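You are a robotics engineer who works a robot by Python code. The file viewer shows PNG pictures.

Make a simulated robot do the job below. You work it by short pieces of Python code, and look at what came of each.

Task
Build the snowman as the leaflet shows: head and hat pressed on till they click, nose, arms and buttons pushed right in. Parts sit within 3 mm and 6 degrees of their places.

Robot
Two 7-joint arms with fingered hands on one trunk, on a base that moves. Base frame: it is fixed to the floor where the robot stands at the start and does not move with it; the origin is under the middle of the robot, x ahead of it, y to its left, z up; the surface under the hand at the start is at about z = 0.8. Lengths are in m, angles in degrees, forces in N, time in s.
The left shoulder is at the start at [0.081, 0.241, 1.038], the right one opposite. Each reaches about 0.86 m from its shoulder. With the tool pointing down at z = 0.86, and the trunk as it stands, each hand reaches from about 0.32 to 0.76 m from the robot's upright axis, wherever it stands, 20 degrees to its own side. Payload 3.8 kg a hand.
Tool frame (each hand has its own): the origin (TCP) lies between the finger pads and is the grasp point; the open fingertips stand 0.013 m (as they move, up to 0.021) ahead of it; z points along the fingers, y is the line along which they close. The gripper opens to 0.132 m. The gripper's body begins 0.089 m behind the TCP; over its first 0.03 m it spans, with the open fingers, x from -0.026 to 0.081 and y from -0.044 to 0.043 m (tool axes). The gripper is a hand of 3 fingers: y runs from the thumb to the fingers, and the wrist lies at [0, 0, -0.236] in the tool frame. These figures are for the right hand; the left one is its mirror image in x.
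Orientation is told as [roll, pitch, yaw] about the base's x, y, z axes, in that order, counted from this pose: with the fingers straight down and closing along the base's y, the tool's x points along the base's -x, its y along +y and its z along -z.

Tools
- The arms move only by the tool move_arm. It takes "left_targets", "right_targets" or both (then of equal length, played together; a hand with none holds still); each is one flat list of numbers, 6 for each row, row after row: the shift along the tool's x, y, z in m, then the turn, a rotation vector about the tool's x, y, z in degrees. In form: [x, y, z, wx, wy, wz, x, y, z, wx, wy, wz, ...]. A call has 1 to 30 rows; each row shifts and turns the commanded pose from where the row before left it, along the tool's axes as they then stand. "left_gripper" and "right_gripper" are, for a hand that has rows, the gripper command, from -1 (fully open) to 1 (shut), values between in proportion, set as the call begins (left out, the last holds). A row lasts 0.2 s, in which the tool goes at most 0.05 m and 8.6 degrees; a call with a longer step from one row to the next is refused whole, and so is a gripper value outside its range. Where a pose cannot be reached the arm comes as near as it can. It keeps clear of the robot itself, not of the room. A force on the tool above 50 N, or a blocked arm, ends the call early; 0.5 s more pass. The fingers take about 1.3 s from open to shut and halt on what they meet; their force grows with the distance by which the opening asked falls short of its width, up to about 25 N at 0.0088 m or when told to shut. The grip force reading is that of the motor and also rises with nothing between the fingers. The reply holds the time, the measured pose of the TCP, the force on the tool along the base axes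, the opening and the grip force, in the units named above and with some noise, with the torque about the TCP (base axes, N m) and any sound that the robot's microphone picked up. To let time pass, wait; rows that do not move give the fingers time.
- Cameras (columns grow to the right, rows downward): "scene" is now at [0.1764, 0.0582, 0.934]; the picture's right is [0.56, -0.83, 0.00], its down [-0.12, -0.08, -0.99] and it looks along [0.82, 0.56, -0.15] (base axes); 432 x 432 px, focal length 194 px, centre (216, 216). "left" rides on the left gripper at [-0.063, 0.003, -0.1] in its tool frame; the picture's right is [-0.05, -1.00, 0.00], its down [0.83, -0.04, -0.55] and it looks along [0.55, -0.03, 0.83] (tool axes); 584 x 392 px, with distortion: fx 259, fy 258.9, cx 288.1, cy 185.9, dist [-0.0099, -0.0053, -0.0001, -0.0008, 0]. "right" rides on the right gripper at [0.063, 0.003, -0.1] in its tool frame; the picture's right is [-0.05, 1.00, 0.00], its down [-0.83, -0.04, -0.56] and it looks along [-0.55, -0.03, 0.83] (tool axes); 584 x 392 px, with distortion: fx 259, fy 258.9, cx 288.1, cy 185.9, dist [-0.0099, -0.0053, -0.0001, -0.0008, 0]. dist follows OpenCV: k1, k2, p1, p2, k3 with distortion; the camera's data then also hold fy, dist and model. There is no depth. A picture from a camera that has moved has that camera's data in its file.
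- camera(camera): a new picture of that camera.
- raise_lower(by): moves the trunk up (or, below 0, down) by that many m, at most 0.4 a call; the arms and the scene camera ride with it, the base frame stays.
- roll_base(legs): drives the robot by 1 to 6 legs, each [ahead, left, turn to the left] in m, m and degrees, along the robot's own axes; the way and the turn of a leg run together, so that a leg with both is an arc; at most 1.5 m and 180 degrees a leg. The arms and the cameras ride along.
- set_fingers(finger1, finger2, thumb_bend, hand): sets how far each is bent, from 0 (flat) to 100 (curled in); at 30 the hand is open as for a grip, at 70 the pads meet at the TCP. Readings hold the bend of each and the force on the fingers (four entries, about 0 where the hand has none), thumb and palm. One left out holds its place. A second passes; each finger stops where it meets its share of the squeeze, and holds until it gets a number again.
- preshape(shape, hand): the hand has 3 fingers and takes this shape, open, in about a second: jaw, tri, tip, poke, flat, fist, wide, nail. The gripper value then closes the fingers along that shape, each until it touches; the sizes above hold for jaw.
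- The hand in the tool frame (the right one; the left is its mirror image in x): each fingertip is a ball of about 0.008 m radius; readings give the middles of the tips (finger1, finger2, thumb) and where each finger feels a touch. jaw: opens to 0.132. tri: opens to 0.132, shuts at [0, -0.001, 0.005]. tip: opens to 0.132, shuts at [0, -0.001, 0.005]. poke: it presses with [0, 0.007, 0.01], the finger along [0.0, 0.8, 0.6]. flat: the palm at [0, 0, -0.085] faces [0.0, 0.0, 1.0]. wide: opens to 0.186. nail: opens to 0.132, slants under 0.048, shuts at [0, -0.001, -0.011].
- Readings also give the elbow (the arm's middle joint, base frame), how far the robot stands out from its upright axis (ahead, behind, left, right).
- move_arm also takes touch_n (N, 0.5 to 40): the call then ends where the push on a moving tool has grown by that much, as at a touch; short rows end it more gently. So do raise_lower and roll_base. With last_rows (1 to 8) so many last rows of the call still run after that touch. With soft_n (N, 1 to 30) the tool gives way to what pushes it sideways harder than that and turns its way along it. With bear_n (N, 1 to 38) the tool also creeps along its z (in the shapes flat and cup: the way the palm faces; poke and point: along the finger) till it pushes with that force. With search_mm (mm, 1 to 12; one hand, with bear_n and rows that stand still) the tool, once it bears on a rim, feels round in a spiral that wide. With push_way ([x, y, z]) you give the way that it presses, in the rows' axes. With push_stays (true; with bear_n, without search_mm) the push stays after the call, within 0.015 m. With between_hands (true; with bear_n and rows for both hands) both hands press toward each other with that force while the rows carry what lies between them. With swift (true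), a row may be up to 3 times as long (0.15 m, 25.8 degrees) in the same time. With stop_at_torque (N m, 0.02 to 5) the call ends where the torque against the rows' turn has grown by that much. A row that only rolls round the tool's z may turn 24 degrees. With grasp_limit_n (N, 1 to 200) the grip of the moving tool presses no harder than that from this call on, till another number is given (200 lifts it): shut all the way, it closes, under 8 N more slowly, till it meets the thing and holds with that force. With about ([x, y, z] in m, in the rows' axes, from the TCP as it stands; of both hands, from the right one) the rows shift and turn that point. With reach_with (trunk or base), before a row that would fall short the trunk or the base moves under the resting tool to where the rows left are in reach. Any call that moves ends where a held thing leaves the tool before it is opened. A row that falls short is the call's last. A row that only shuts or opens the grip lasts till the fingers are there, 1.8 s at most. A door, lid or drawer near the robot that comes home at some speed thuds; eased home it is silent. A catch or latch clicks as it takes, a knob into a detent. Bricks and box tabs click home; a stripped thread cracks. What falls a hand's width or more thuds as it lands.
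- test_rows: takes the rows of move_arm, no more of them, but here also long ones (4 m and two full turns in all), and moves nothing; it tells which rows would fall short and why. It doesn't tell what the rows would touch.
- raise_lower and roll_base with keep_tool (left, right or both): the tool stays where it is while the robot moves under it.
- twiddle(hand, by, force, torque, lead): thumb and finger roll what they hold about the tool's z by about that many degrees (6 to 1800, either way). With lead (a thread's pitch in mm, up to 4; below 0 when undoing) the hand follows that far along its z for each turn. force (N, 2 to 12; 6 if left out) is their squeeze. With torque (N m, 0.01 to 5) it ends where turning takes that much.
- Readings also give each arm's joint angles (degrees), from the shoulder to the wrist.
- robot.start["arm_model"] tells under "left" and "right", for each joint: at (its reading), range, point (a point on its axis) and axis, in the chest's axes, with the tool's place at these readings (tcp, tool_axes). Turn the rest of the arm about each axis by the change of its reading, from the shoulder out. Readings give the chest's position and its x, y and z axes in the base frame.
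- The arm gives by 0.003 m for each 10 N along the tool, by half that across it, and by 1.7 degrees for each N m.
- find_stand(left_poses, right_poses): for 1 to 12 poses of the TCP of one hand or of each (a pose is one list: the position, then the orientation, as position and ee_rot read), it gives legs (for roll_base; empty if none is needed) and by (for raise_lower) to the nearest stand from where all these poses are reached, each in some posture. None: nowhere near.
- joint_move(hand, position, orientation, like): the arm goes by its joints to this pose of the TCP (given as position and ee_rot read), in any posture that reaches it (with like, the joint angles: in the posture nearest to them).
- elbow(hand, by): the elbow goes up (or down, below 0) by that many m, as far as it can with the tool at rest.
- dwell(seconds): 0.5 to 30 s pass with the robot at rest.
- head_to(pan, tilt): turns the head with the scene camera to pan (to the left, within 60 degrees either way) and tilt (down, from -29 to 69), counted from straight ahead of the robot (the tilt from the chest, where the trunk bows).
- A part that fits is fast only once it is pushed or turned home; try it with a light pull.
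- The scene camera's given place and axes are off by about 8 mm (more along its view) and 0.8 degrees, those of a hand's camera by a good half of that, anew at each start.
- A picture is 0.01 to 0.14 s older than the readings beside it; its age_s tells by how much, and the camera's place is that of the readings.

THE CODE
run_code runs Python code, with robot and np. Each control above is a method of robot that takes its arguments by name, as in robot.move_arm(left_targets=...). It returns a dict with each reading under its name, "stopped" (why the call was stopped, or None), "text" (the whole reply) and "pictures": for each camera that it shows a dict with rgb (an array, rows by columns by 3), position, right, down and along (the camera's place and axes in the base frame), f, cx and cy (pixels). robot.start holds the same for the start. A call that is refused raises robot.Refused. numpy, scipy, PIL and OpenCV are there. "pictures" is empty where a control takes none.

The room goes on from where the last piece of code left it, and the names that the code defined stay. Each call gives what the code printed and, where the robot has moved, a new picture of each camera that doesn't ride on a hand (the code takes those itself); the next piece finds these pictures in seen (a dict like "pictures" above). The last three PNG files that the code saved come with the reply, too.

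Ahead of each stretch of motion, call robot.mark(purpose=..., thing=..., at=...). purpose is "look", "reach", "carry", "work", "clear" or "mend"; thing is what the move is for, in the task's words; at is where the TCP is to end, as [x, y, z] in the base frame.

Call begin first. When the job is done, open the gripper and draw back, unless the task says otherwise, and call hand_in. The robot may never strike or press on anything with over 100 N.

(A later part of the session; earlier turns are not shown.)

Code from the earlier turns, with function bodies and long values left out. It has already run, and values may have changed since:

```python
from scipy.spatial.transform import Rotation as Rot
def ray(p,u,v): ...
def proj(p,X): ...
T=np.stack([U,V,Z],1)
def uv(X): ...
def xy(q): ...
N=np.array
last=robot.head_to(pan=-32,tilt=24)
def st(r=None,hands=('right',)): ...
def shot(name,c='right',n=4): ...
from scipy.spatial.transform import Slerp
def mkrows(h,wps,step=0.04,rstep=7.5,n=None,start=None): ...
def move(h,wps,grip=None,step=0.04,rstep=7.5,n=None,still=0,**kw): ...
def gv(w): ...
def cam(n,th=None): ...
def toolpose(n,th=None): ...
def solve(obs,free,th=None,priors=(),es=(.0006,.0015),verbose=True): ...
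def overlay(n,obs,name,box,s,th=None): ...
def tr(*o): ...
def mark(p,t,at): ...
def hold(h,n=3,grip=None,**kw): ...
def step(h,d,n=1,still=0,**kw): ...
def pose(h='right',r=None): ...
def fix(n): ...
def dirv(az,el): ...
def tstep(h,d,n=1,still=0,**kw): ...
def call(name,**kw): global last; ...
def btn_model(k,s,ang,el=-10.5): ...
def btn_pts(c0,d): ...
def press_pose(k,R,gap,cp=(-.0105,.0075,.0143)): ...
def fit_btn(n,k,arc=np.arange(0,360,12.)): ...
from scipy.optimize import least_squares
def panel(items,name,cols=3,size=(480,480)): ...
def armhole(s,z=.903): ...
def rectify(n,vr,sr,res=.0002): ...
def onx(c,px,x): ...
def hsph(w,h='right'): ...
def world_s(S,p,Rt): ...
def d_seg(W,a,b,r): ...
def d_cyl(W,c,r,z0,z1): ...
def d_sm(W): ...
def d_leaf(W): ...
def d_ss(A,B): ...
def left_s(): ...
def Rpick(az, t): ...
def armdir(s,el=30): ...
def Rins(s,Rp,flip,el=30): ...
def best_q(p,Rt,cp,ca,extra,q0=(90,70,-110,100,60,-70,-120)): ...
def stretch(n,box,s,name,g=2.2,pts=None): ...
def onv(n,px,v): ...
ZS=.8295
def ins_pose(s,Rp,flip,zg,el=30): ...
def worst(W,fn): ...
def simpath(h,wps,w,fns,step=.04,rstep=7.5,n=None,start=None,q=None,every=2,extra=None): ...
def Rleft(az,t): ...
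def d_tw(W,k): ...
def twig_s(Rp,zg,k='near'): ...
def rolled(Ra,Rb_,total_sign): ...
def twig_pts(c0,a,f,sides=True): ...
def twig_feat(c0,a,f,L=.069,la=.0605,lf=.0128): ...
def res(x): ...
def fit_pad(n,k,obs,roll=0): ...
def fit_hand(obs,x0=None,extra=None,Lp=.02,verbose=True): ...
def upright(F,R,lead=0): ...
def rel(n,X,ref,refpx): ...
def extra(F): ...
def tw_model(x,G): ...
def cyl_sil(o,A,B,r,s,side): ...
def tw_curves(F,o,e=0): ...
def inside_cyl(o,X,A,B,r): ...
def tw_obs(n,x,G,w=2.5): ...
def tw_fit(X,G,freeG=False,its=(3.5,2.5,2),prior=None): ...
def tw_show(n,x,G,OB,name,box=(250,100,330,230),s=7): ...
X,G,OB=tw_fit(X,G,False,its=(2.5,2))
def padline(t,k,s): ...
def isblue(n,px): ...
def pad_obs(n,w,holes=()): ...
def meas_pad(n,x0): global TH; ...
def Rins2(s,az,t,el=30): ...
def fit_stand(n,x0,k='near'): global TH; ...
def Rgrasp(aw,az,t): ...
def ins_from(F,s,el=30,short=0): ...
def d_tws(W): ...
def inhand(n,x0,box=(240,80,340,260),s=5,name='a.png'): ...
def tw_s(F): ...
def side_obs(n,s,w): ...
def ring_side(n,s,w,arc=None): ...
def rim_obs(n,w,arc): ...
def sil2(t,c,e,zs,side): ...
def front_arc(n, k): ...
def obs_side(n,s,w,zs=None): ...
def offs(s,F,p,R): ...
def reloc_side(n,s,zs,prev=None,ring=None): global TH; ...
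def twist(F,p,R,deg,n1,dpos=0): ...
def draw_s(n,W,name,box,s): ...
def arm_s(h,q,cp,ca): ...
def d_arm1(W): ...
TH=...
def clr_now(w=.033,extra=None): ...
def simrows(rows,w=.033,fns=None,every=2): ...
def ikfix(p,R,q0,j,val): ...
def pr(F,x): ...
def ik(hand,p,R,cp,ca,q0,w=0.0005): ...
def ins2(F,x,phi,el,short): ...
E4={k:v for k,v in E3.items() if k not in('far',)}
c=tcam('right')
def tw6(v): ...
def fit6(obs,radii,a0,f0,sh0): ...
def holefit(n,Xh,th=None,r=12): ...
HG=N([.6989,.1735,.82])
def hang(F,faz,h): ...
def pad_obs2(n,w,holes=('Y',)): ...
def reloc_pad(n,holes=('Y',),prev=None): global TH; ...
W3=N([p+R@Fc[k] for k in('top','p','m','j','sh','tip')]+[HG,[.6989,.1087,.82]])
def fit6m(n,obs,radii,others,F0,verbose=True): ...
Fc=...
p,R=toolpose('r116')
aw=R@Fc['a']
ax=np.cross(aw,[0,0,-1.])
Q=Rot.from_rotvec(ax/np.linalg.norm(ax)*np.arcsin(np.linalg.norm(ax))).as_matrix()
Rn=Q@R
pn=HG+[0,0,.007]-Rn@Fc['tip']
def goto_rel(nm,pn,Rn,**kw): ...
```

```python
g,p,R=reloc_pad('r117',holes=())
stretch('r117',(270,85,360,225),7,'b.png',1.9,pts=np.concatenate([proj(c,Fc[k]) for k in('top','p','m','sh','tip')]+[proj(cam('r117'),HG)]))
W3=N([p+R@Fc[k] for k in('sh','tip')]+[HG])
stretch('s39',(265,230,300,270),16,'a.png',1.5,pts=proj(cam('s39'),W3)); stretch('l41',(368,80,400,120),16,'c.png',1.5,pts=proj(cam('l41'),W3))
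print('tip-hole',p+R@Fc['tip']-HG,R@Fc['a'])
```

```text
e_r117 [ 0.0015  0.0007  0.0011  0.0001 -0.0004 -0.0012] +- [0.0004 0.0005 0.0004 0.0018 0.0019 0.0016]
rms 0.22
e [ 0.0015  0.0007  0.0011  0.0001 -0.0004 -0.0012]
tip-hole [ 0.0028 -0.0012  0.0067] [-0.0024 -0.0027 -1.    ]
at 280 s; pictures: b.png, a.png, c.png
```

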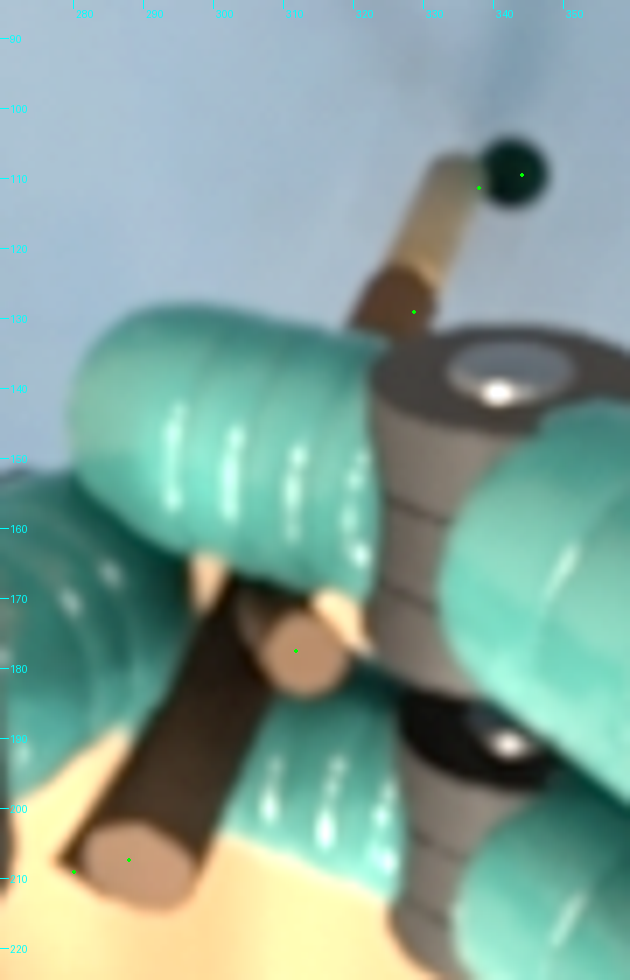

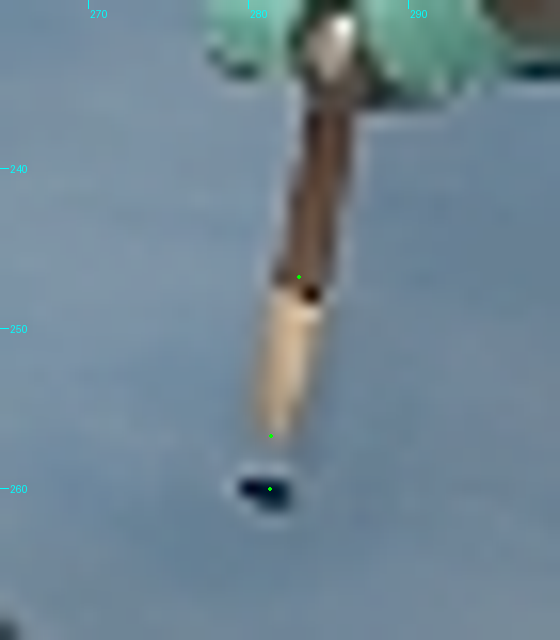

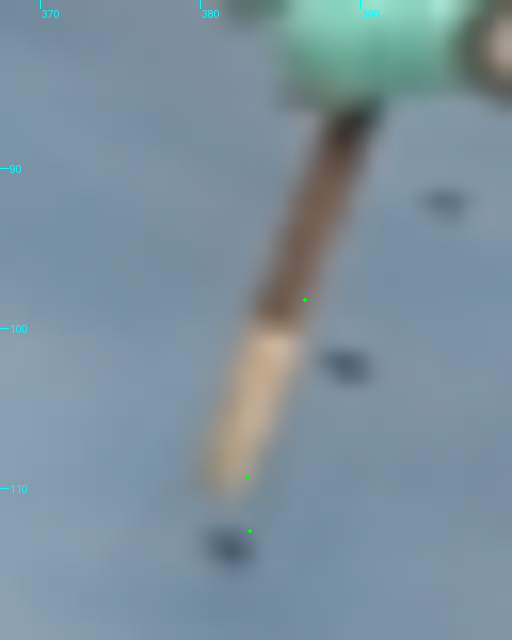

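```python
def reloc_pad2(n,hpx,prev=None):
    global TH
    TH['e_'+n]=TH['e_'+prev].copy() if prev else np.zeros(6)
    for w in (4,2.5):
        g=pad_obs2(n,w,())
        if hpx is not None: g+=[dict(n=n,px=N(hpx),fn=lambda t:N([HG]))]*40
        TH=solve(g,['e_'+n],es=(.002,.002),verbose=False)
    fix(n); print('e',TH['e_'+n],'hole px',proj(cam(n),HG)); return (g,)+toolpose(n)
# the hole relative to the pad's edges, from this picture
o,d=ray(cam('r117'),342.6,109.3) if isinstance(ray(cam('r117'),342.6,109.3),tuple) else (cam('r117')['position'],ray(cam('r117'),342.6,109.3))
HGn=o+d*((.82-o[2])/d[2]); print(HGn); HG=HGn
g,p,R=reloc_pad2('r117',(342.6,109.3))
stretch('r117',(315,95,355,135),20,'a.png',2.0)
Fc=fit6m('r117',{'top':(289.5,208.3,.4),'p':(313.2,177.9,.4),'sh':(325.6,128.6,.8),'tip':(334.6,110.7,.4),'m':(283,204,2.5)},{'top':(.0033,8.4),'p':(.002,6.1)},
  {'s39':((281.1,260.2),{'sh':(283.4,247.6,.3),'tip':(281.8,256.8,.3)}),'l41':((381.7,113.7),{'sh':(384.9,100,.3),'tip':(381.6,109.8,.3)})},Fc)
```

```text
[0.6999 0.1734 0.82  ]
e [ 0.0015  0.0007  0.0011  0.     -0.0004 -0.0012] hole px [[342.602  109.3011]]
res [ 0.2 -0.3 -0.1  0.1  1.2 -0.2  0.7 -0.5 -0.9  2.3  0.  -1.7 -1.5 -2.5 -2.4 -0.7  0.5 -2.7 -1.5  1.1]
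tool {'j': array([-0.0003,  0.0077,  0.0016]), 'a': array([0.0986, 0.324 , 0.9409]), 'f': array([ 0.7963,  0.5414, -0.2699]), 'tip': array([0.0065, 0.03  , 0.0664])}
tip-hole [ 0.0037 -0.0016  0.0068] dir [ 0.026 -0.01  -1.   ] f [-0.587 -0.809 -0.007]
at 280 s; pictures: a.png
```

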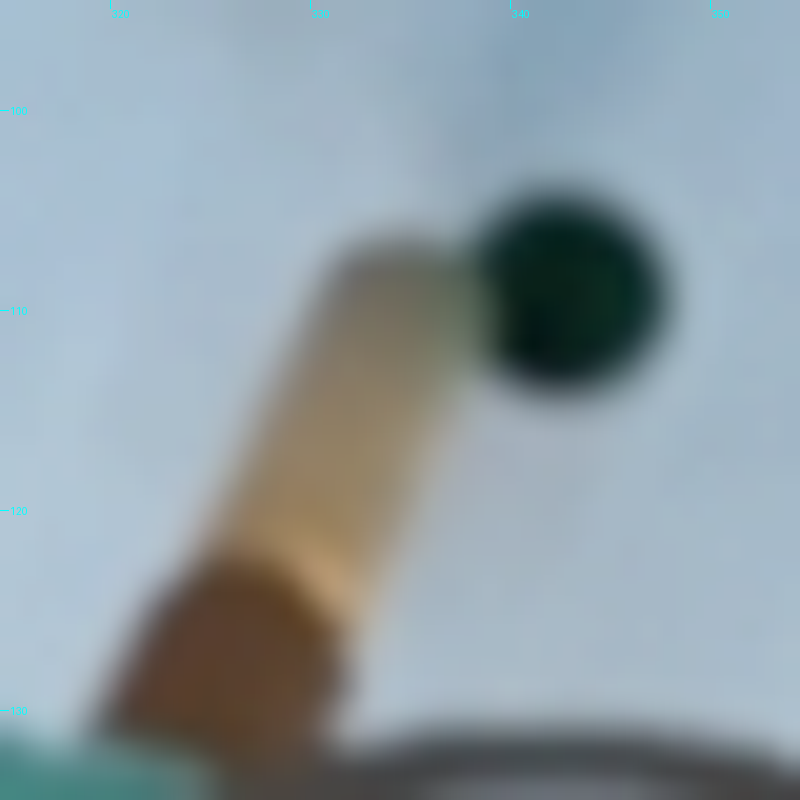

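```python
d=HG+[0,0,.0025]-(p+R@Fc['tip']); step('right',d,n=2); st()
shot('r118',n=10); shot('s40','scene',12); shot('l42','left',12)
g,p,R=reloc_pad2('r118',None,'r117')
stretch('r118',(315,95,355,135),20,'b.png',2.0,pts=np.concatenate([proj(c,Fc[k]) for k in('sh','tip')]+[proj(cam('r118'),HG)]))
stretch('s40',(265,230,300,270),16,'a.png',1.5); stretch('l42',(368,80,400,120),16,'c.png',1.5)
print('tip-hole',p+R@Fc['tip']-HG,R@Fc['a'])
```

```text
t 280.8 base [0.2096 0.4439] 12.2 chest z 1.1827 stops 1
right tcp [0.7027 0.1719 0.8953] z [ 0.349  0.089 -0.933] y [-0.937  0.015 -0.349] F [ 0.4 -0.3 -0.3] Tq [ 0.03  0.05 -0.02]
   q [82.4, 94.3, -96.2, 122.6, 69.0, -48.0, -111.5] elbow [ 0.453 -0.054  1.254] clr 0.071 leafTop
   w 0.0007 gf 6.2 tip bend [72.0, 71.0, 71.0] ff [0.0, 0.0, 0.0, 0.0, 0.1, 0.0] tips [[0.0121, 0.0034, 0.0044], [-0.0119, 0.005, 0.0043], [-0.0002, -0.0053, 0.0017]]
e [ 0.0024  0.0001  0.0008 -0.0006 -0.0005 -0.001 ] hole px [[333.3789 109.9116]]
tip-hole [-0.0018 -0.001   0.0035] [ 0.0247 -0.0088 -0.9997]
at 281 s; pictures: scene, b.png, a.png, c.png
```

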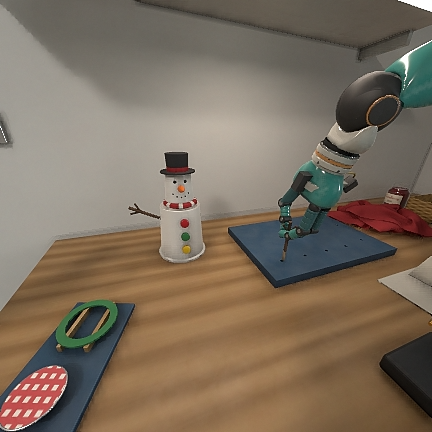

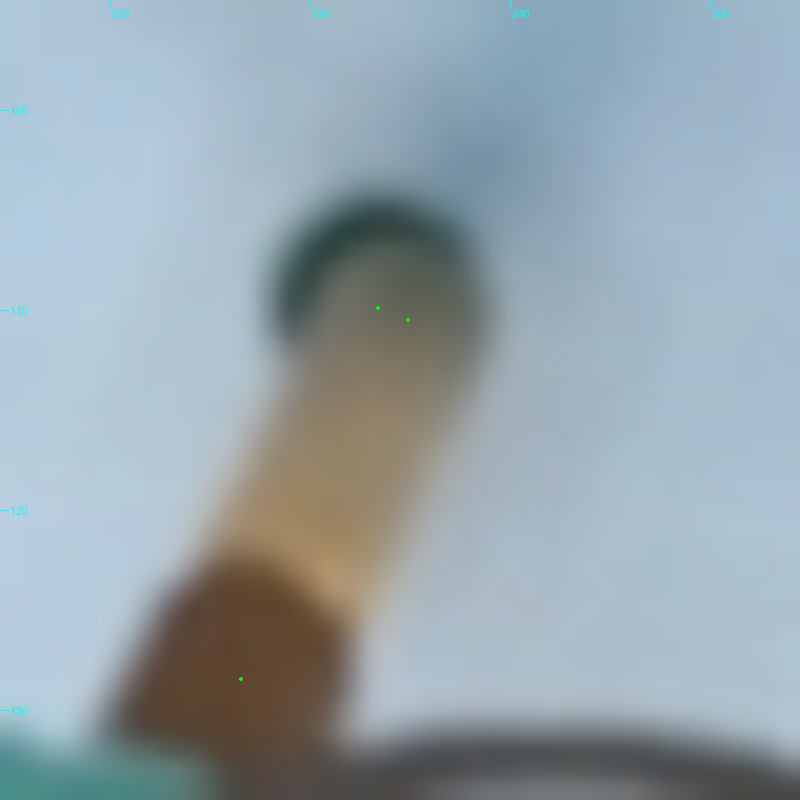

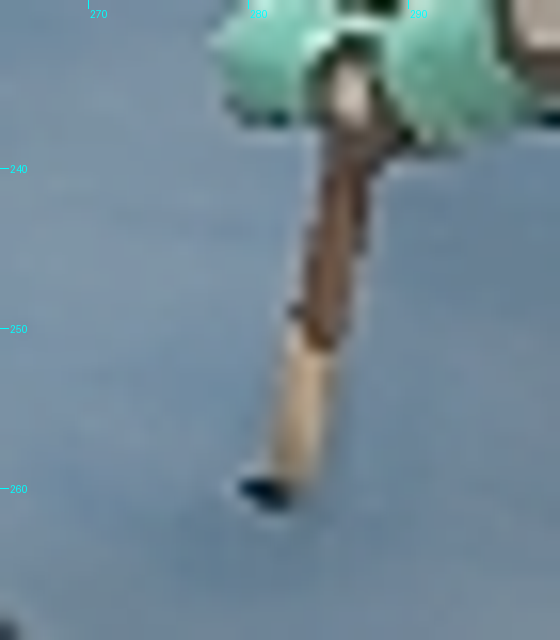

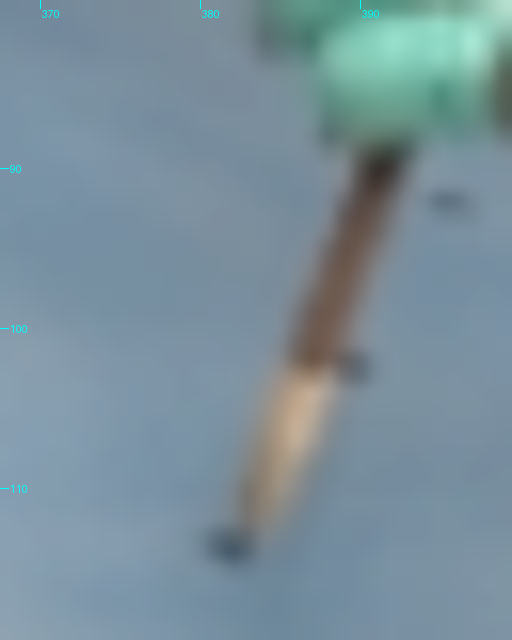

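```python
def look_tip(n,prev,sn=None,ln=None):
    shot(n,n=10); g,p,R=reloc_pad2(n,None,prev)
    stretch(n,(315,95,355,135),16,'b.png',2.0,pts=np.concatenate([proj(c,Fc[k]) for k in('sh','tip')]+[proj(cam(n),HG)]))
    if sn: shot(sn,'scene',12); stretch(sn,(265,230,300,270),14,'a.png',1.5)
    if ln: shot(ln,'left',12); stretch(ln,(368,80,400,120),14,'c.png',1.5)
    print('tip-hole',p+R@Fc['tip']-HG,R@Fc['a']); return p,R
step('right',[.0019,.001,-.0015],n=1); st(); p,R=look_tip('r119','r118','s41','l43')
```

```text
t 281.3 base [0.2096 0.4439] 12.2 chest z 1.1827 stops 1
right tcp [0.7063 0.174  0.8947] z [ 0.349  0.089 -0.933] y [-0.937  0.015 -0.349] F [ 0.5 -0.2  0. ] Tq [0.   0.01 0.  ]
   q [82.4, 94.0, -96.1, 122.3, 69.0, -48.0, -111.5] elbow [ 0.455 -0.05   1.254] clr 0.072 leafTop
   w 0.0007 gf 6.5 tip bend [72.0, 71.0, 71.0] ff [0.0, 0.0, 0.0, 0.0, 0.0, 0.0] tips [[0.0121, 0.0034, 0.0044], [-0.0119, 0.005, 0.0043], [-0.0002, -0.0053, 0.0017]]
e [ 0.0025  0.0003  0.0007 -0.0003 -0.0005 -0.0011] hole px [[335.6677 109.0098]]
tip-hole [-0.0002 -0.      0.0028] [ 0.0252 -0.0105 -0.9996]
at 281 s; pictures: scene, b.png, a.png, c.png
```

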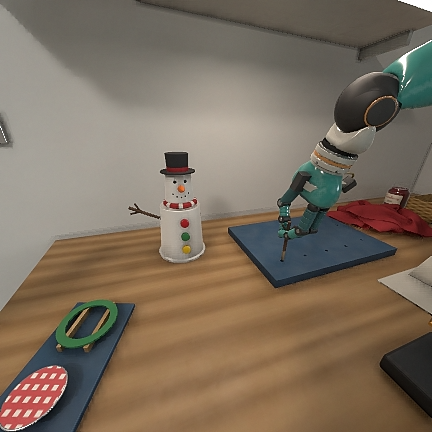

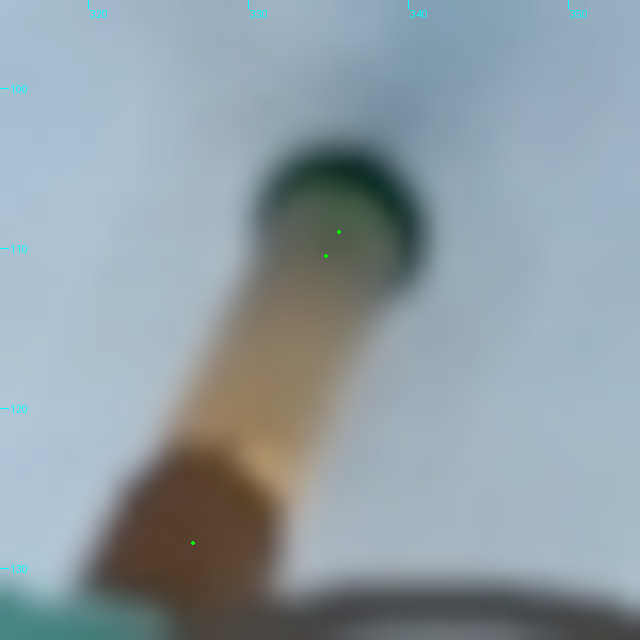

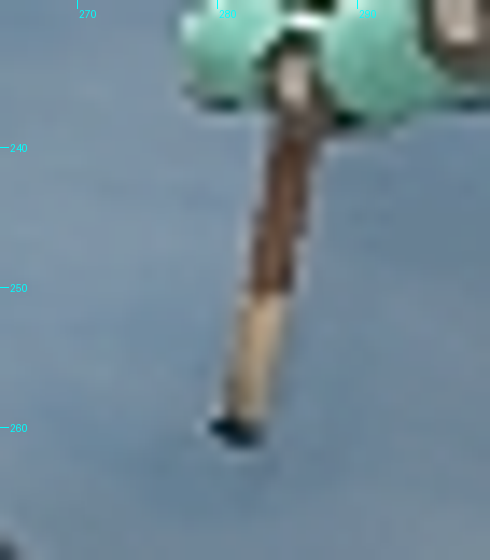

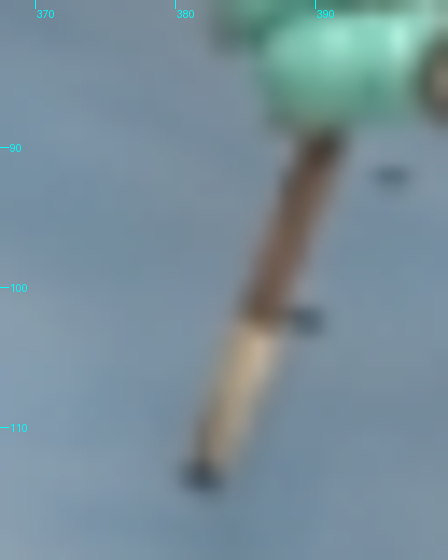

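```python
step('right',[.0002,0,-.007],n=4); st(); p,R=look_tip('r120','r119','s42','l44')
```

```text
t 282.4 base [0.2096 0.4439] 12.2 chest z 1.1827 stops 1
right tcp [0.7061 0.1735 0.8868] z [ 0.347  0.09  -0.934] y [-0.938  0.013 -0.347] F [-0.4 -0.4 -0.5] Tq [ 0.03  0.01 -0.01]
   q [81.4, 93.2, -96.4, 121.7, 67.8, -47.2, -110.9] elbow [ 0.458 -0.053  1.248] clr 0.066 leafTop
   w 0.0007 gf 6.0 tip bend [72.0, 71.0, 71.0] ff [0.0, 0.0, 0.0, 0.0, 0.0, 0.1] tips [[0.0121, 0.0034, 0.0044], [-0.0119, 0.005, 0.0043], [-0.0002, -0.0053, 0.0017]]
e [ 0.0017 -0.0006  0.0006 -0.0008 -0.0003 -0.0011] hole px [[334.1757 114.6826]]
tip-hole [ 0.0007 -0.0003 -0.0057] [ 0.0265 -0.0107 -0.9996]
at 282 s; pictures: scene, b.png, a.png, c.png
```

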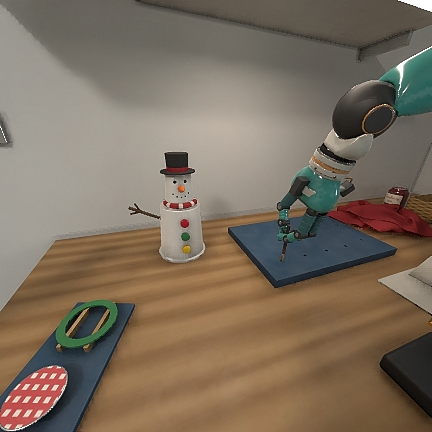

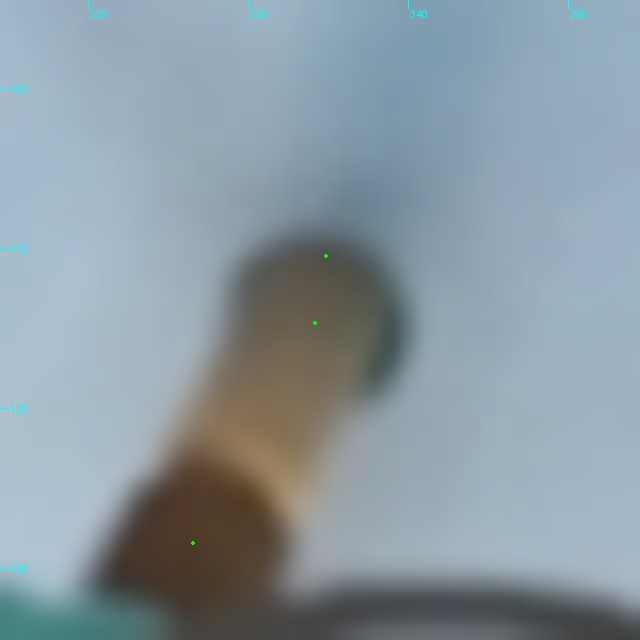

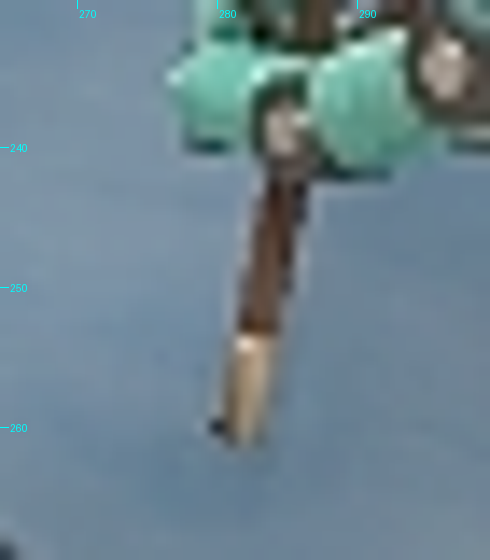

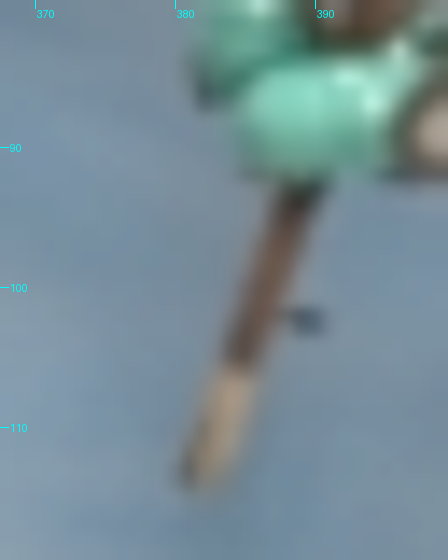

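```python
step('right',[.0005,0,-.010],n=4); st(); p,R=look_tip('r121','r120','s43','l45')
stretch('r121',(270,85,360,235),6,'b.png',1.9,pts=np.concatenate([proj(c,Fc[k]) for k in('top','p','m','sh','tip')]+[proj(cam('r121'),HG)]))
```

```text
t 283.5 base [0.2096 0.4439] 12.2 chest z 1.1827 stops 1
right tcp [0.7061 0.1754 0.8758] z [ 0.347  0.09  -0.934] y [-0.938  0.013 -0.347] F [ 0.6 -0.2 -0.1] Tq [ 0.    0.   -0.03]
   q [80.3, 92.1, -96.6, 121.0, 66.2, -46.4, -109.7] elbow [ 0.465 -0.049  1.246] clr 0.062 leafTop
   w 0.0007 gf 5.7 tip bend [72.0, 71.0, 71.0] ff [0.0, 0.1, 0.1, 0.0, 0.0, 0.0] tips [[0.0121, 0.0034, 0.0044], [-0.0119, 0.005, 0.0043], [-0.0002, -0.0053, 0.0017]]
e [ 0.0027  0.     -0.0001 -0.0003 -0.0001 -0.0009] hole px [[331.3036 119.8856]]
tip-hole [ 0.0011  0.0007 -0.016 ] [ 0.0275 -0.0115 -0.9996]
at 284 s; pictures: scene, a.png, c.png, b.png
```

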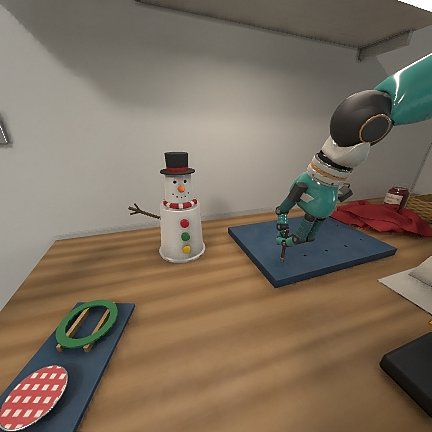

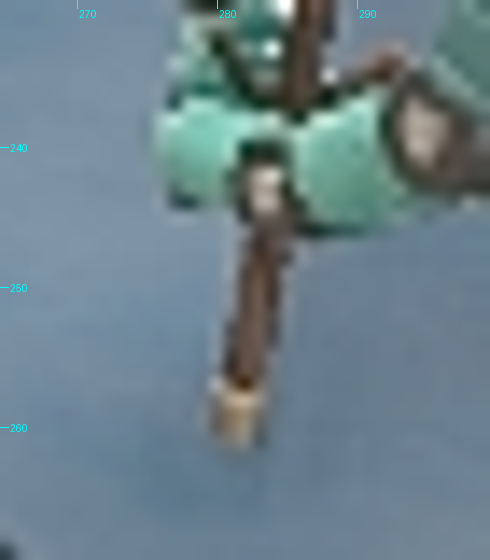

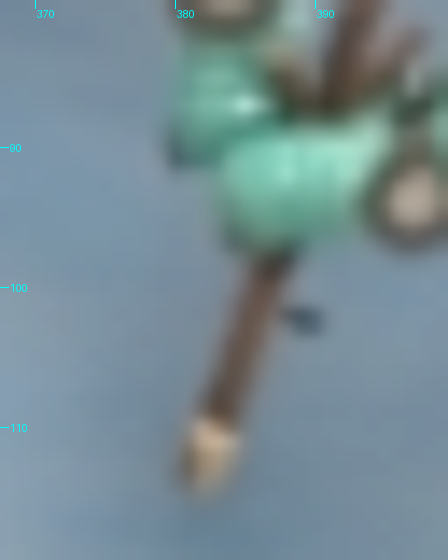

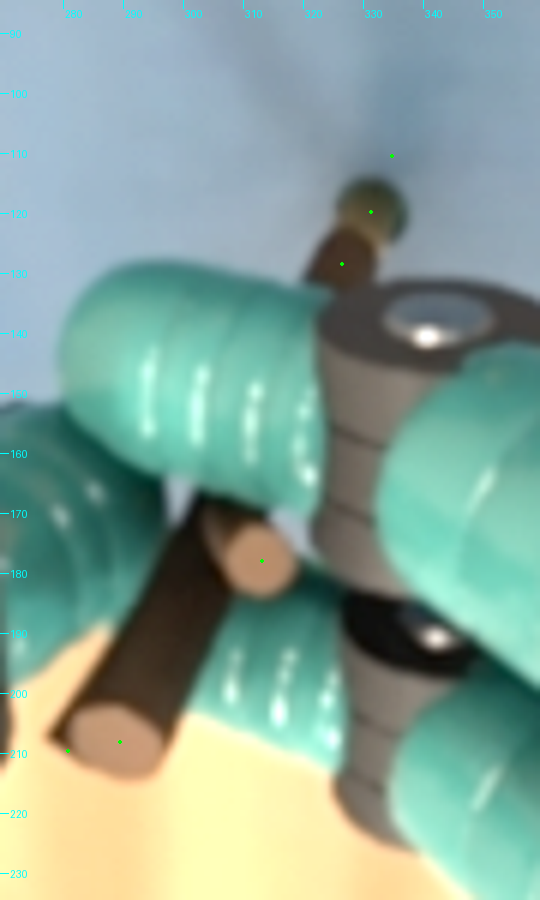

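```python
p,R=toolpose('r121'); fw=R@Fc['f']; faz=np.degrees(np.arctan2(-fw[1],-fw[0])); print('fork az',faz,'sh',p+R@Fc['sh'])
def stand(faz,zs=.8295):
    a=N([0,0,-1.]); f=dirv(faz,0); c0=N([HG[0],HG[1],zs]); L,la,lf,lj,r1,r2,Lp=G
    return dict(sh=c0,a=a,f=f,top=c0-a*L,p=c0-a*la+f*lf,m=c0-a*la-f*lf,j=c0-a*lj)
Fs=stand(faz)
def d_st(W): return min(d_seg(W,Fs['sh'],Fs['top'],.0033),d_seg(W,Fs['j'],Fs['p'],.002),d_seg(W,Fs['j'],Fs['m'],.002))
E5=dict(E4); E5['twig']=d_st; E5.pop('arm1'); E5.pop('shelf')
AZ,TT=-65,11
Rg=Rpick(AZ,TT); pg=Fs['sh']+[0,0,.0265]-Rg[:,2]*.004
off=uv(pose('right')[0])-p; print('off',off)
Ra=T.T@pose('right')[1]; pk=uv(pose('right')[0]); sl=Slerp([0,1],Rot.from_matrix([Ra,Rg])); print(np.degrees(Rot.from_matrix(Ra.T@Rg).magnitude()))
pa=p+[0,0,-.002]
wps=[(pa+(pg-pa)*s_+N([0,0,dz]),T@sl(r_).as_matrix()) for s_,r_,dz in ((.5,.33,.004),(.8,.66,.003),(1,1,0))]
_=simpath('right',wps,.05,E5,start=(xy(pa),T@Ra),every=1,rstep=7.5)
rows=mkrows('right',[(w[0]+off,w[1]) for w in wps],rstep=7.5); print(robot.test_rows(right_targets=[float(x) for x in rows.ravel()])['text'])
```

```text
fork az 53.923713414354665 sh [0.7004 0.1744 0.83  ]
off [-0. -0.  0.]
84.94492126938005
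  0 [0.705 0.175 0.874] [  82.   88.  -97.  122.   61.  -55. -106.] e0 sm 0.154 leaf 0.077 gun 0.136 pad 0.028 head 0.207 left 0.405 twig 0.015
  1 [0.704 0.175 0.873] [  83.   84.  -98.  123.   58.  -63. -103.] e0 sm 0.148 leaf 0.084 gun 0.134 pad 0.026 head 0.184 left 0.383 twig 0.015
  2 [0.703 0.175 0.871] [  85.   80.  -99.  122.   56.  -71. -101.] e0 sm 0.141 leaf 0.086 gun 0.132 pad 0.023 head 0.161 left 0.356 twig 0.015
  3 [0.702 0.176 0.87 ] [  86.   75. -101.  121.   55.  -79. -100.] e0 sm 0.136 leaf 0.090 gun 0.130 pad 0.021 head 0.141 left 0.330 twig 0.016
  4 [0.701 0.176 0.868] [  86.   70. -103.  120.   54.  -86.  -99.] e0 sm 0.131 leaf 0.093 gun 0.129 pad 0.020 head 0.122 left 0.304 twig 0.016
  5 [0.701 0.176 0.867] [  87.   64. -105.  118.   54.  -92.  -98.] e0 sm 0.126 leaf 0.096 gun 0.128 pad 0.018 head 0.107 left 0.281 twig 0.016
  6 [0.7   0.176 0.865] [  88.   59. -107.  115.   54.  -97.  -97.] e0 sm 0.120 leaf 0.102 gun 0.127 pad 0.017 head 0.095 left 0.261 twig 0.017
  7 [0.7   0.176 0.863] [  90.   53. -113.  112.   56. -100.  -96.] e0 sm 0.116 leaf 0.122 gun 0.128 pad 0.016 head 0.088 left 0.244 twig 0.018
  8 [0.699 0.177 0.862] [  93.   46. -120.  108.   60. -101.  -94.] e0 sm 0.113 leaf 0.150 gun 0.129 pad 0.015 head 0.086 left 0.232 twig 0.018
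  9 [0.699 0.177 0.86 ] [  94.   40. -126.  104.   63. -103.  -94.] e0 sm 0.110 leaf 0.172 gun 0.131 pad 0.015 head 0.090 left 0.226 twig 0.019
  10 [0.699 0.177 0.858] [  94.   34. -130.   99.   65. -106.  -94.] e0 sm 0.107 leaf 0.186 gun 0.134 pad 0.015 head 0.098 left 0.225 twig 0.020
  11 [0.698 0.177 0.857] [  92.   29. -133.   95.   67. -108.  -96.] e0 sm 0.106 leaf 0.197 gun 0.137 pad 0.009 head 0.104 left 0.231 twig 0.020
min {'sm': 0.106, 'leaf': 0.077, 'gun': 0.127, 'pad': 0.009, 'head': 0.086, 'left': 0.225, 'twig': 0.015} 12 rows
every row is in reach
right fingertips at the last pose, as now bent (base frame): [[0.569, 0.438, 0.867], [0.564, 0.44, 0.843], [0.571, 0.448, 0.856]]
at 284 s; pictures: scene
```

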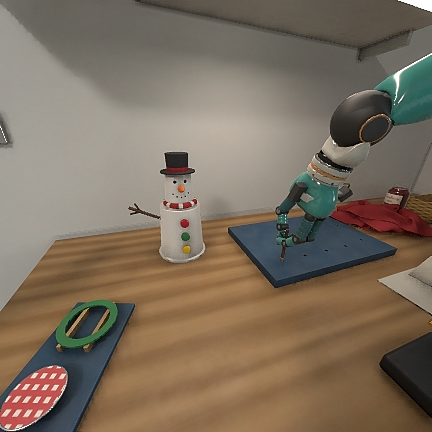

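```python
rows=mkrows('right',wps,rstep=7.5,start=(xy(pa),T@Ra))
r0=np.r_[Ra.T@N([0,0,-.001]),0,0,0]
rows=np.r_[[r0],[r0],np.zeros((1,6)),rows]
mark('mend','second twig arm',pg)
call('move_arm',right_targets=[float(x) for x in rows.ravel()],right_gripper=float(gv(.045))); st(); W=clr_now(.045)
shot('r122',n=8); p,R=toolpose('r122')
def x_from(Fw,p,R):
    sh=R.T@(Fw['sh']-p); a=R.T@Fw['a']; f=R.T@Fw['f']; t=np.arctan2(a[2],-a[0]); d=sh[0]/a[0]; c0=sh-a*d
    w=np.cross(a,[0,1,0.]); w/=np.linalg.norm(w); y=np.cross(w,a); ro=np.arctan2(f@y,f@w)
    if abs(ro)>np.pi/2: ro-=np.sign(ro)*np.pi
    return N([d,c0[1],c0[2],t,a[1],ro])
x0=x_from(Fs,p,R); print(x0); F0=tw_model(x0,G)
stretch('r122',(240,60,340,240),5,'a.png',1.8,pts=np.concatenate([proj(c,F0[k]) for k in ('top','p','m','sh','j')]))
```

```text
t 287.6 base [0.2096 0.4439] 12.2 chest z 1.183 stops 1
right tcp [0.6982 0.1755 0.8554] z [ 0.416 -0.888 -0.196] y [-0.906 -0.424  0.001] F [1.1 0.6 0. ] Tq [ 0.01 -0.02  0.03]
   q [89.0, 31.9, -127.8, 94.9, 62.4, -112.3, -98.0] elbow [0.608 0.218 1.15 ] clr 0.058 table
   w 0.0449 gf 0.0 tip bend [57.0, 56.0, 56.0] ff [0.1, 0.0, 0.0, 0.1, 0.1, 0.0] tips [[0.0125, 0.029, 0.0044], [-0.012, 0.0302, 0.0054], [-0.0002, -0.0319, 0.004]]
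{'sm': 0.109, 'leaf': 0.177, 'gun': 0.135, 'shelf': 0.207, 'pad': 0.008, 'head': 0.108, 'arm1': 0.191, 'far': 0.27, 'left': 0.232}
[ 0.0256 -0.003   0.0038  0.1964 -0.0013 -1.0653]
at 288 s; pictures: scene, a.png
```

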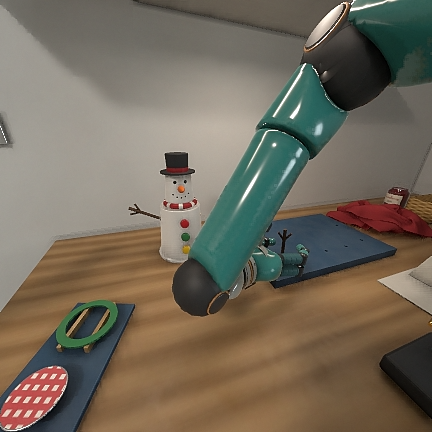

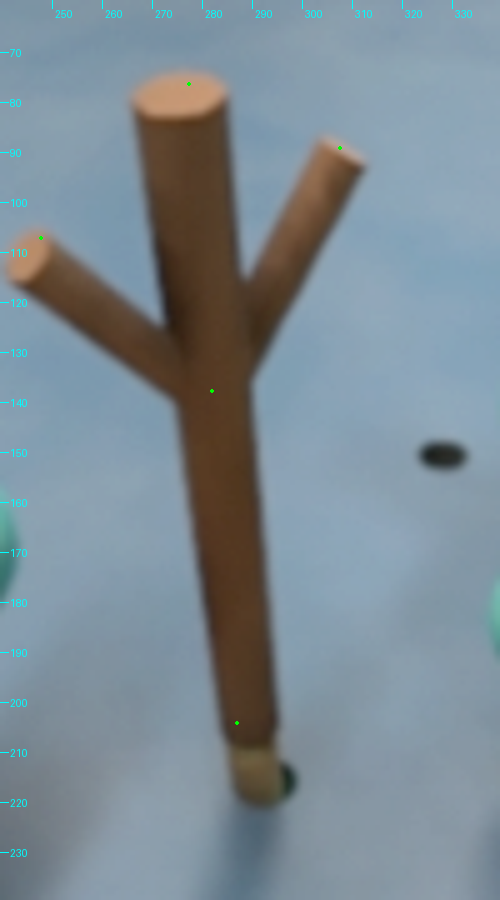

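```python
Fh,xh=fit_hand({'top':(275.7,78.5),'p':(245.3,111),'m':(307.7,90)},x0=np.r_[x0,.02])
def pr(F,x):
    sh=p+R@F['sh']; a=R@F['a']; b=sh+a*((.818-sh[2])/a[2]); return np.r_[(b-HG)[:2]/.002,(sh[2]-ZS)/.002]
Xn,_,OB=tw_fit({'r122':xh[:6]},G,False,its=(3.5,2.5,2,2),prior={'r122':pr}); X['r122']=Xn['r122']; F=tw_model(X['r122'],G); print('sh world',p+R@F['sh'],'dir',R@F['a'],'f',R@F['f'])
tw_show('r122',X['r122'],G,OB,'a.png',(235,60,335,240),5); print(proj(cam('r122'),HG),proj(cam('r122'),N([.6989,.1087,.82])))
```

```text
x [ 0.025  -0.003   0.0036] t 15.4 yaw 0.5 roll -62.3 pin 0.02 res 0.65 tip [-0.0434 -0.0025  0.0155]
r122 [ 0.0255 -0.0022  0.0012] t 12.5 yaw 1.7 roll -63.1 tip [-0.0502 -0.0007  0.0124]
G [0.0689 0.0609 0.0128 0.0429 0.0033 0.002  0.026 ] rms 0.34812043882617216
sh world [0.6977 0.1746 0.8302] dir [-0.0189 -0.0335 -0.9992] f [ 0.6173  0.7858 -0.0379]
[[287.7029 215.0719]] [[325.8986 150.6618]]
at 288 s; pictures: a.png
```

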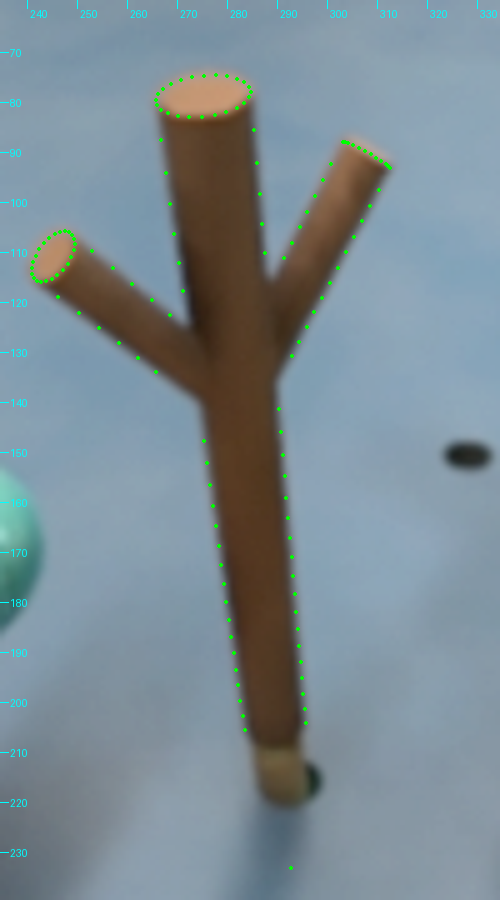

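```python
HOL={'Y':N([.6989,.1087,.82]),'N':N([.6992,.0437,.82]),'R':N([.6993,-.0212,.82]),'n':N([.7095,-.0915,.82]),'f':N([.8005,-.1062,.82])}
def reloc_pad3(n,gpx,prev=None):
    global TH
    TH['e_'+n]=TH['e_'+prev].copy() if prev else np.zeros(6)
    for w in (4,2.5):
        g=pad_obs2(n,w,())+pad_obs(n,w)
        for k,Xh in HOL.items():
            o=holefit(n,Xh,r=7)
            if o and o[3]>1.6 and np.abs(o[1]).max()<5: g+=[dict(n=n,px=o[0],fn=lambda t,Xh=Xh:N([Xh]))]*5
        if gpx is not None: g+=[dict(n=n,px=N(gpx),fn=lambda t:N([HG]))]*5
        TH=solve(g,['e_'+n],es=(.002,.002),verbose=(w<3))
    fix(n); print('hole px',proj(cam(n),HG)); return (g,)+toolpose(n)
g,p,R=reloc_pad3('r122',(292.8,215.5)); overlay('r122',g,'b.png',(0,0,584,392),2)
def pr(F,x):
    sh=p+R@F['sh']; a=R@F['a']; b=sh+a*((.814-sh[2])/a[2]); return np.r_[(b-HG)[:2]/.0004]
Xn,_,OB=tw_fit({'r122':X['r122']},G,False,its=(2.5,2,2),prior={'r122':pr}); X['r122']=Xn['r122']; F=tw_model(X['r122'],G); print('sh world',p+R@F['sh'],'dir',R@F['a'],'f',R@F['f'])
tw_show('r122',X['r122'],G,OB,'a.png',(235,60,335,240),5)
```

```text
e_r122 [ 0.0028  0.001  -0.0001 -0.0017  0.0004 -0.0042] +- [0.0002 0.0002 0.0002 0.0006 0.0009 0.0006]
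rms 0.55
hole px [[292.1201 215.5165]]
r122 [ 0.0255 -0.0022  0.0013] t 12.7 yaw 1.7 roll -63.2 tip [-0.0502 -0.0007  0.0126]
G [0.0689 0.0609 0.0128 0.0429 0.0033 0.002  0.026 ] rms 0.36067343574857746
sh world [0.7006 0.1755 0.8301] dir [-0.0187 -0.037  -0.9991] f [ 0.6218  0.7821 -0.0404]
at 288 s; pictures: b.png, a.png
```

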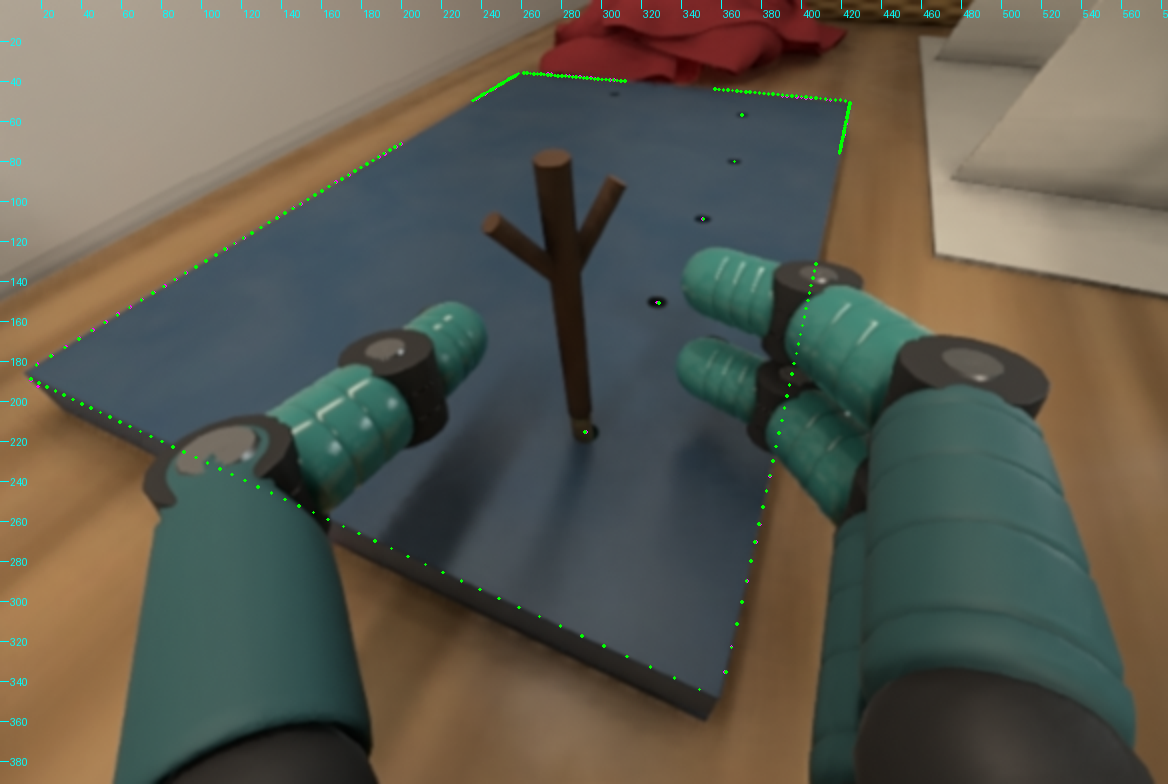

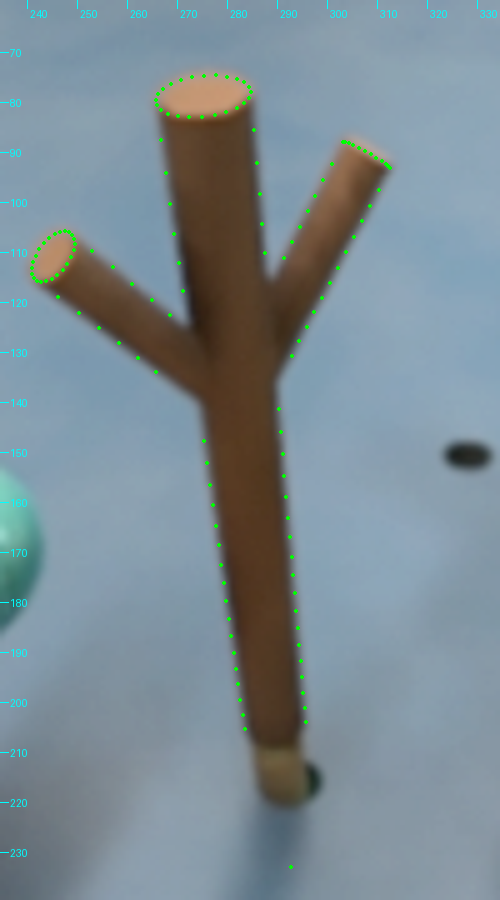

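```python
d=F['sh']-F['a']*.0255-N([0,-.0003,.004]); print(d)
tstep('right',d,n=2,grip=gv(.022)); st()
shot('r123',n=8); g,p,R=reloc_pad3('r123',None,'r122')
x0=X['r122'].copy(); x0[:3]=[.0255,-.0003,.004]
Xn,_,OB=tw_fit({'r123':x0},G,False,its=(3.5,2.5,2),prior={'r123':pr}); X['r123']=Xn['r123']; F=tw_model(X['r123'],G); print('sh world',p+R@F['sh'],'dir',R@F['a'],'f',R@F['f'])
tw_show('r123',X['r123'],G,OB,'a.png',(235,60,335,240),5)
```

```text
[ 0.     -0.0019 -0.0027]
t 288.5 base [0.2096 0.4439] 12.2 chest z 1.183 stops 1
right tcp [0.7002 0.1775 0.8577] z [ 0.416 -0.888 -0.198] y [-0.906 -0.424  0.   ] F [-0.3  0.7  0.2] Tq [ 0.04 -0.01  0.  ]
   q [89.1, 31.8, -127.5, 94.8, 62.5, -112.4, -98.3] elbow [0.603 0.22  1.15 ] clr 0.059 table
   w 0.0284 gf 3.7 tip bend [61.0, 62.0, 62.0] ff [0.0, 0.1, 0.0, 0.1, 0.0, 0.0] tips [[0.0117, 0.023, 0.0052], [-0.0125, 0.0216, 0.0052], [-0.0002, -0.0226, 0.0039]]
e_r123 [ 0.0022  0.0003  0.0004 -0.0019 -0.0006 -0.0037] +- [0.0002 0.0004 0.0003 0.0007 0.0011 0.0007]
rms 0.36
hole px [[295.3862 214.2089]]
r123 [ 0.026  -0.0002  0.0032] t 13.0 yaw 1.8 roll -63.2 tip [-0.0506  0.0014  0.0149]
G [0.0689 0.0609 0.0128 0.0429 0.0033 0.002  0.026 ] rms 0.3117984140213536
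sh world [0.7005 0.1748 0.8299] dir [-0.0164 -0.0392 -0.9991] f [ 0.622   0.7819 -0.0407]
at 289 s; pictures: scene, a.png
```

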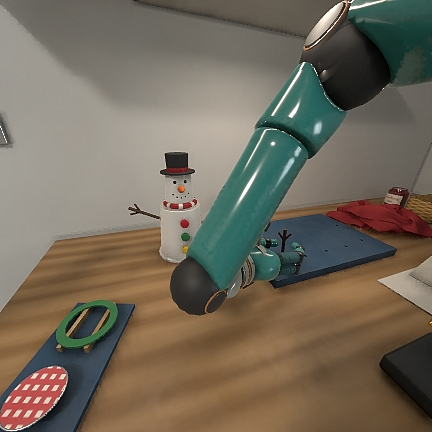

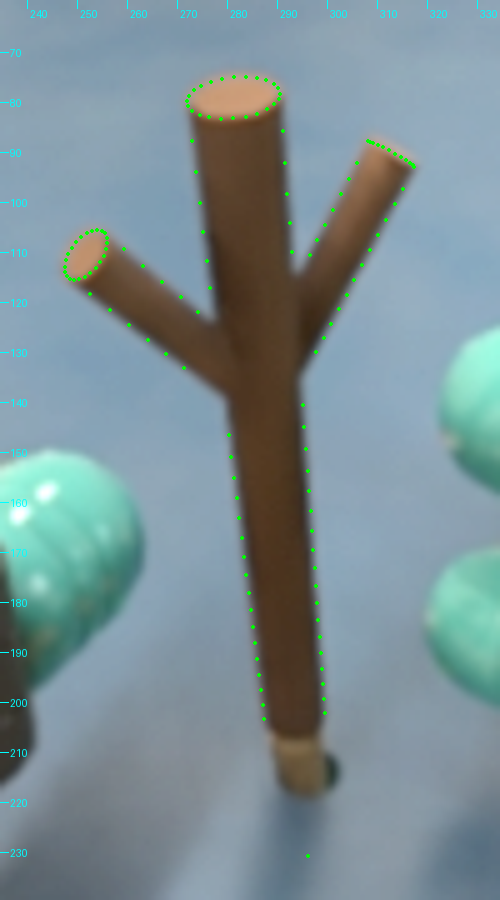

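```python
hold('right',3,grip=1,grasp_limit_n=6)
for _ in range(3):
    if last['right_grip_force']>5: break
    hold('right',2)
st()
shot('r124',n=8); Xn,_,OB=tw_fit({'r124':X['r123']},G,False,its=(3.5,2.5,2)); X['r124']=Xn['r124']; F=tw_model(X['r124'],G); tw_show('r124',X['r124'],G,OB,'a.png',(235,60,335,240),5)
```

```text
[ move_arm ] left_mean force : [-0.1   0.11  0.19]
   [ move_arm ] right_mean force : [-0.02 -0.05 -0.03]
   [ move_arm ] right_touch : [[0.0101, 0.0021, 0.0005], [-0.0119, 0.0048, 0.0051], [0.0002, -0.0029, 0.0014]]
t 290.2 base [0.2096 0.4439] 12.2 chest z 1.183 stops 1
right tcp [0.7002 0.1775 0.8576] z [ 0.416 -0.888 -0.198] y [-0.906 -0.424  0.   ] F [-0.5  0.4  0. ] Tq [0.03 0.03 0.02]
   q [89.1, 31.8, -127.5, 94.8, 62.5, -112.4, -98.3] elbow [0.603 0.22  1.15 ] clr 0.059 table
   w 0.0046 gf 5.9 tip bend [70.0, 69.0, 68.0] ff [1.6, 3.0, 0.0, 0.0, 4.3, 0.0] tips [[0.0123, 0.0082, 0.0052], [-0.0119, 0.0094, 0.0049], [-0.0003, -0.0098, 0.0023]]
r124 [0.0263 0.0005 0.0014] t 14.8 yaw 1.0 roll -69.0 tip [-0.0506  0.0014  0.0147]
G [0.0689 0.0609 0.0128 0.0429 0.0033 0.002  0.026 ] rms 0.39921746793565205
at 290 s; pictures: scene, a.png
```

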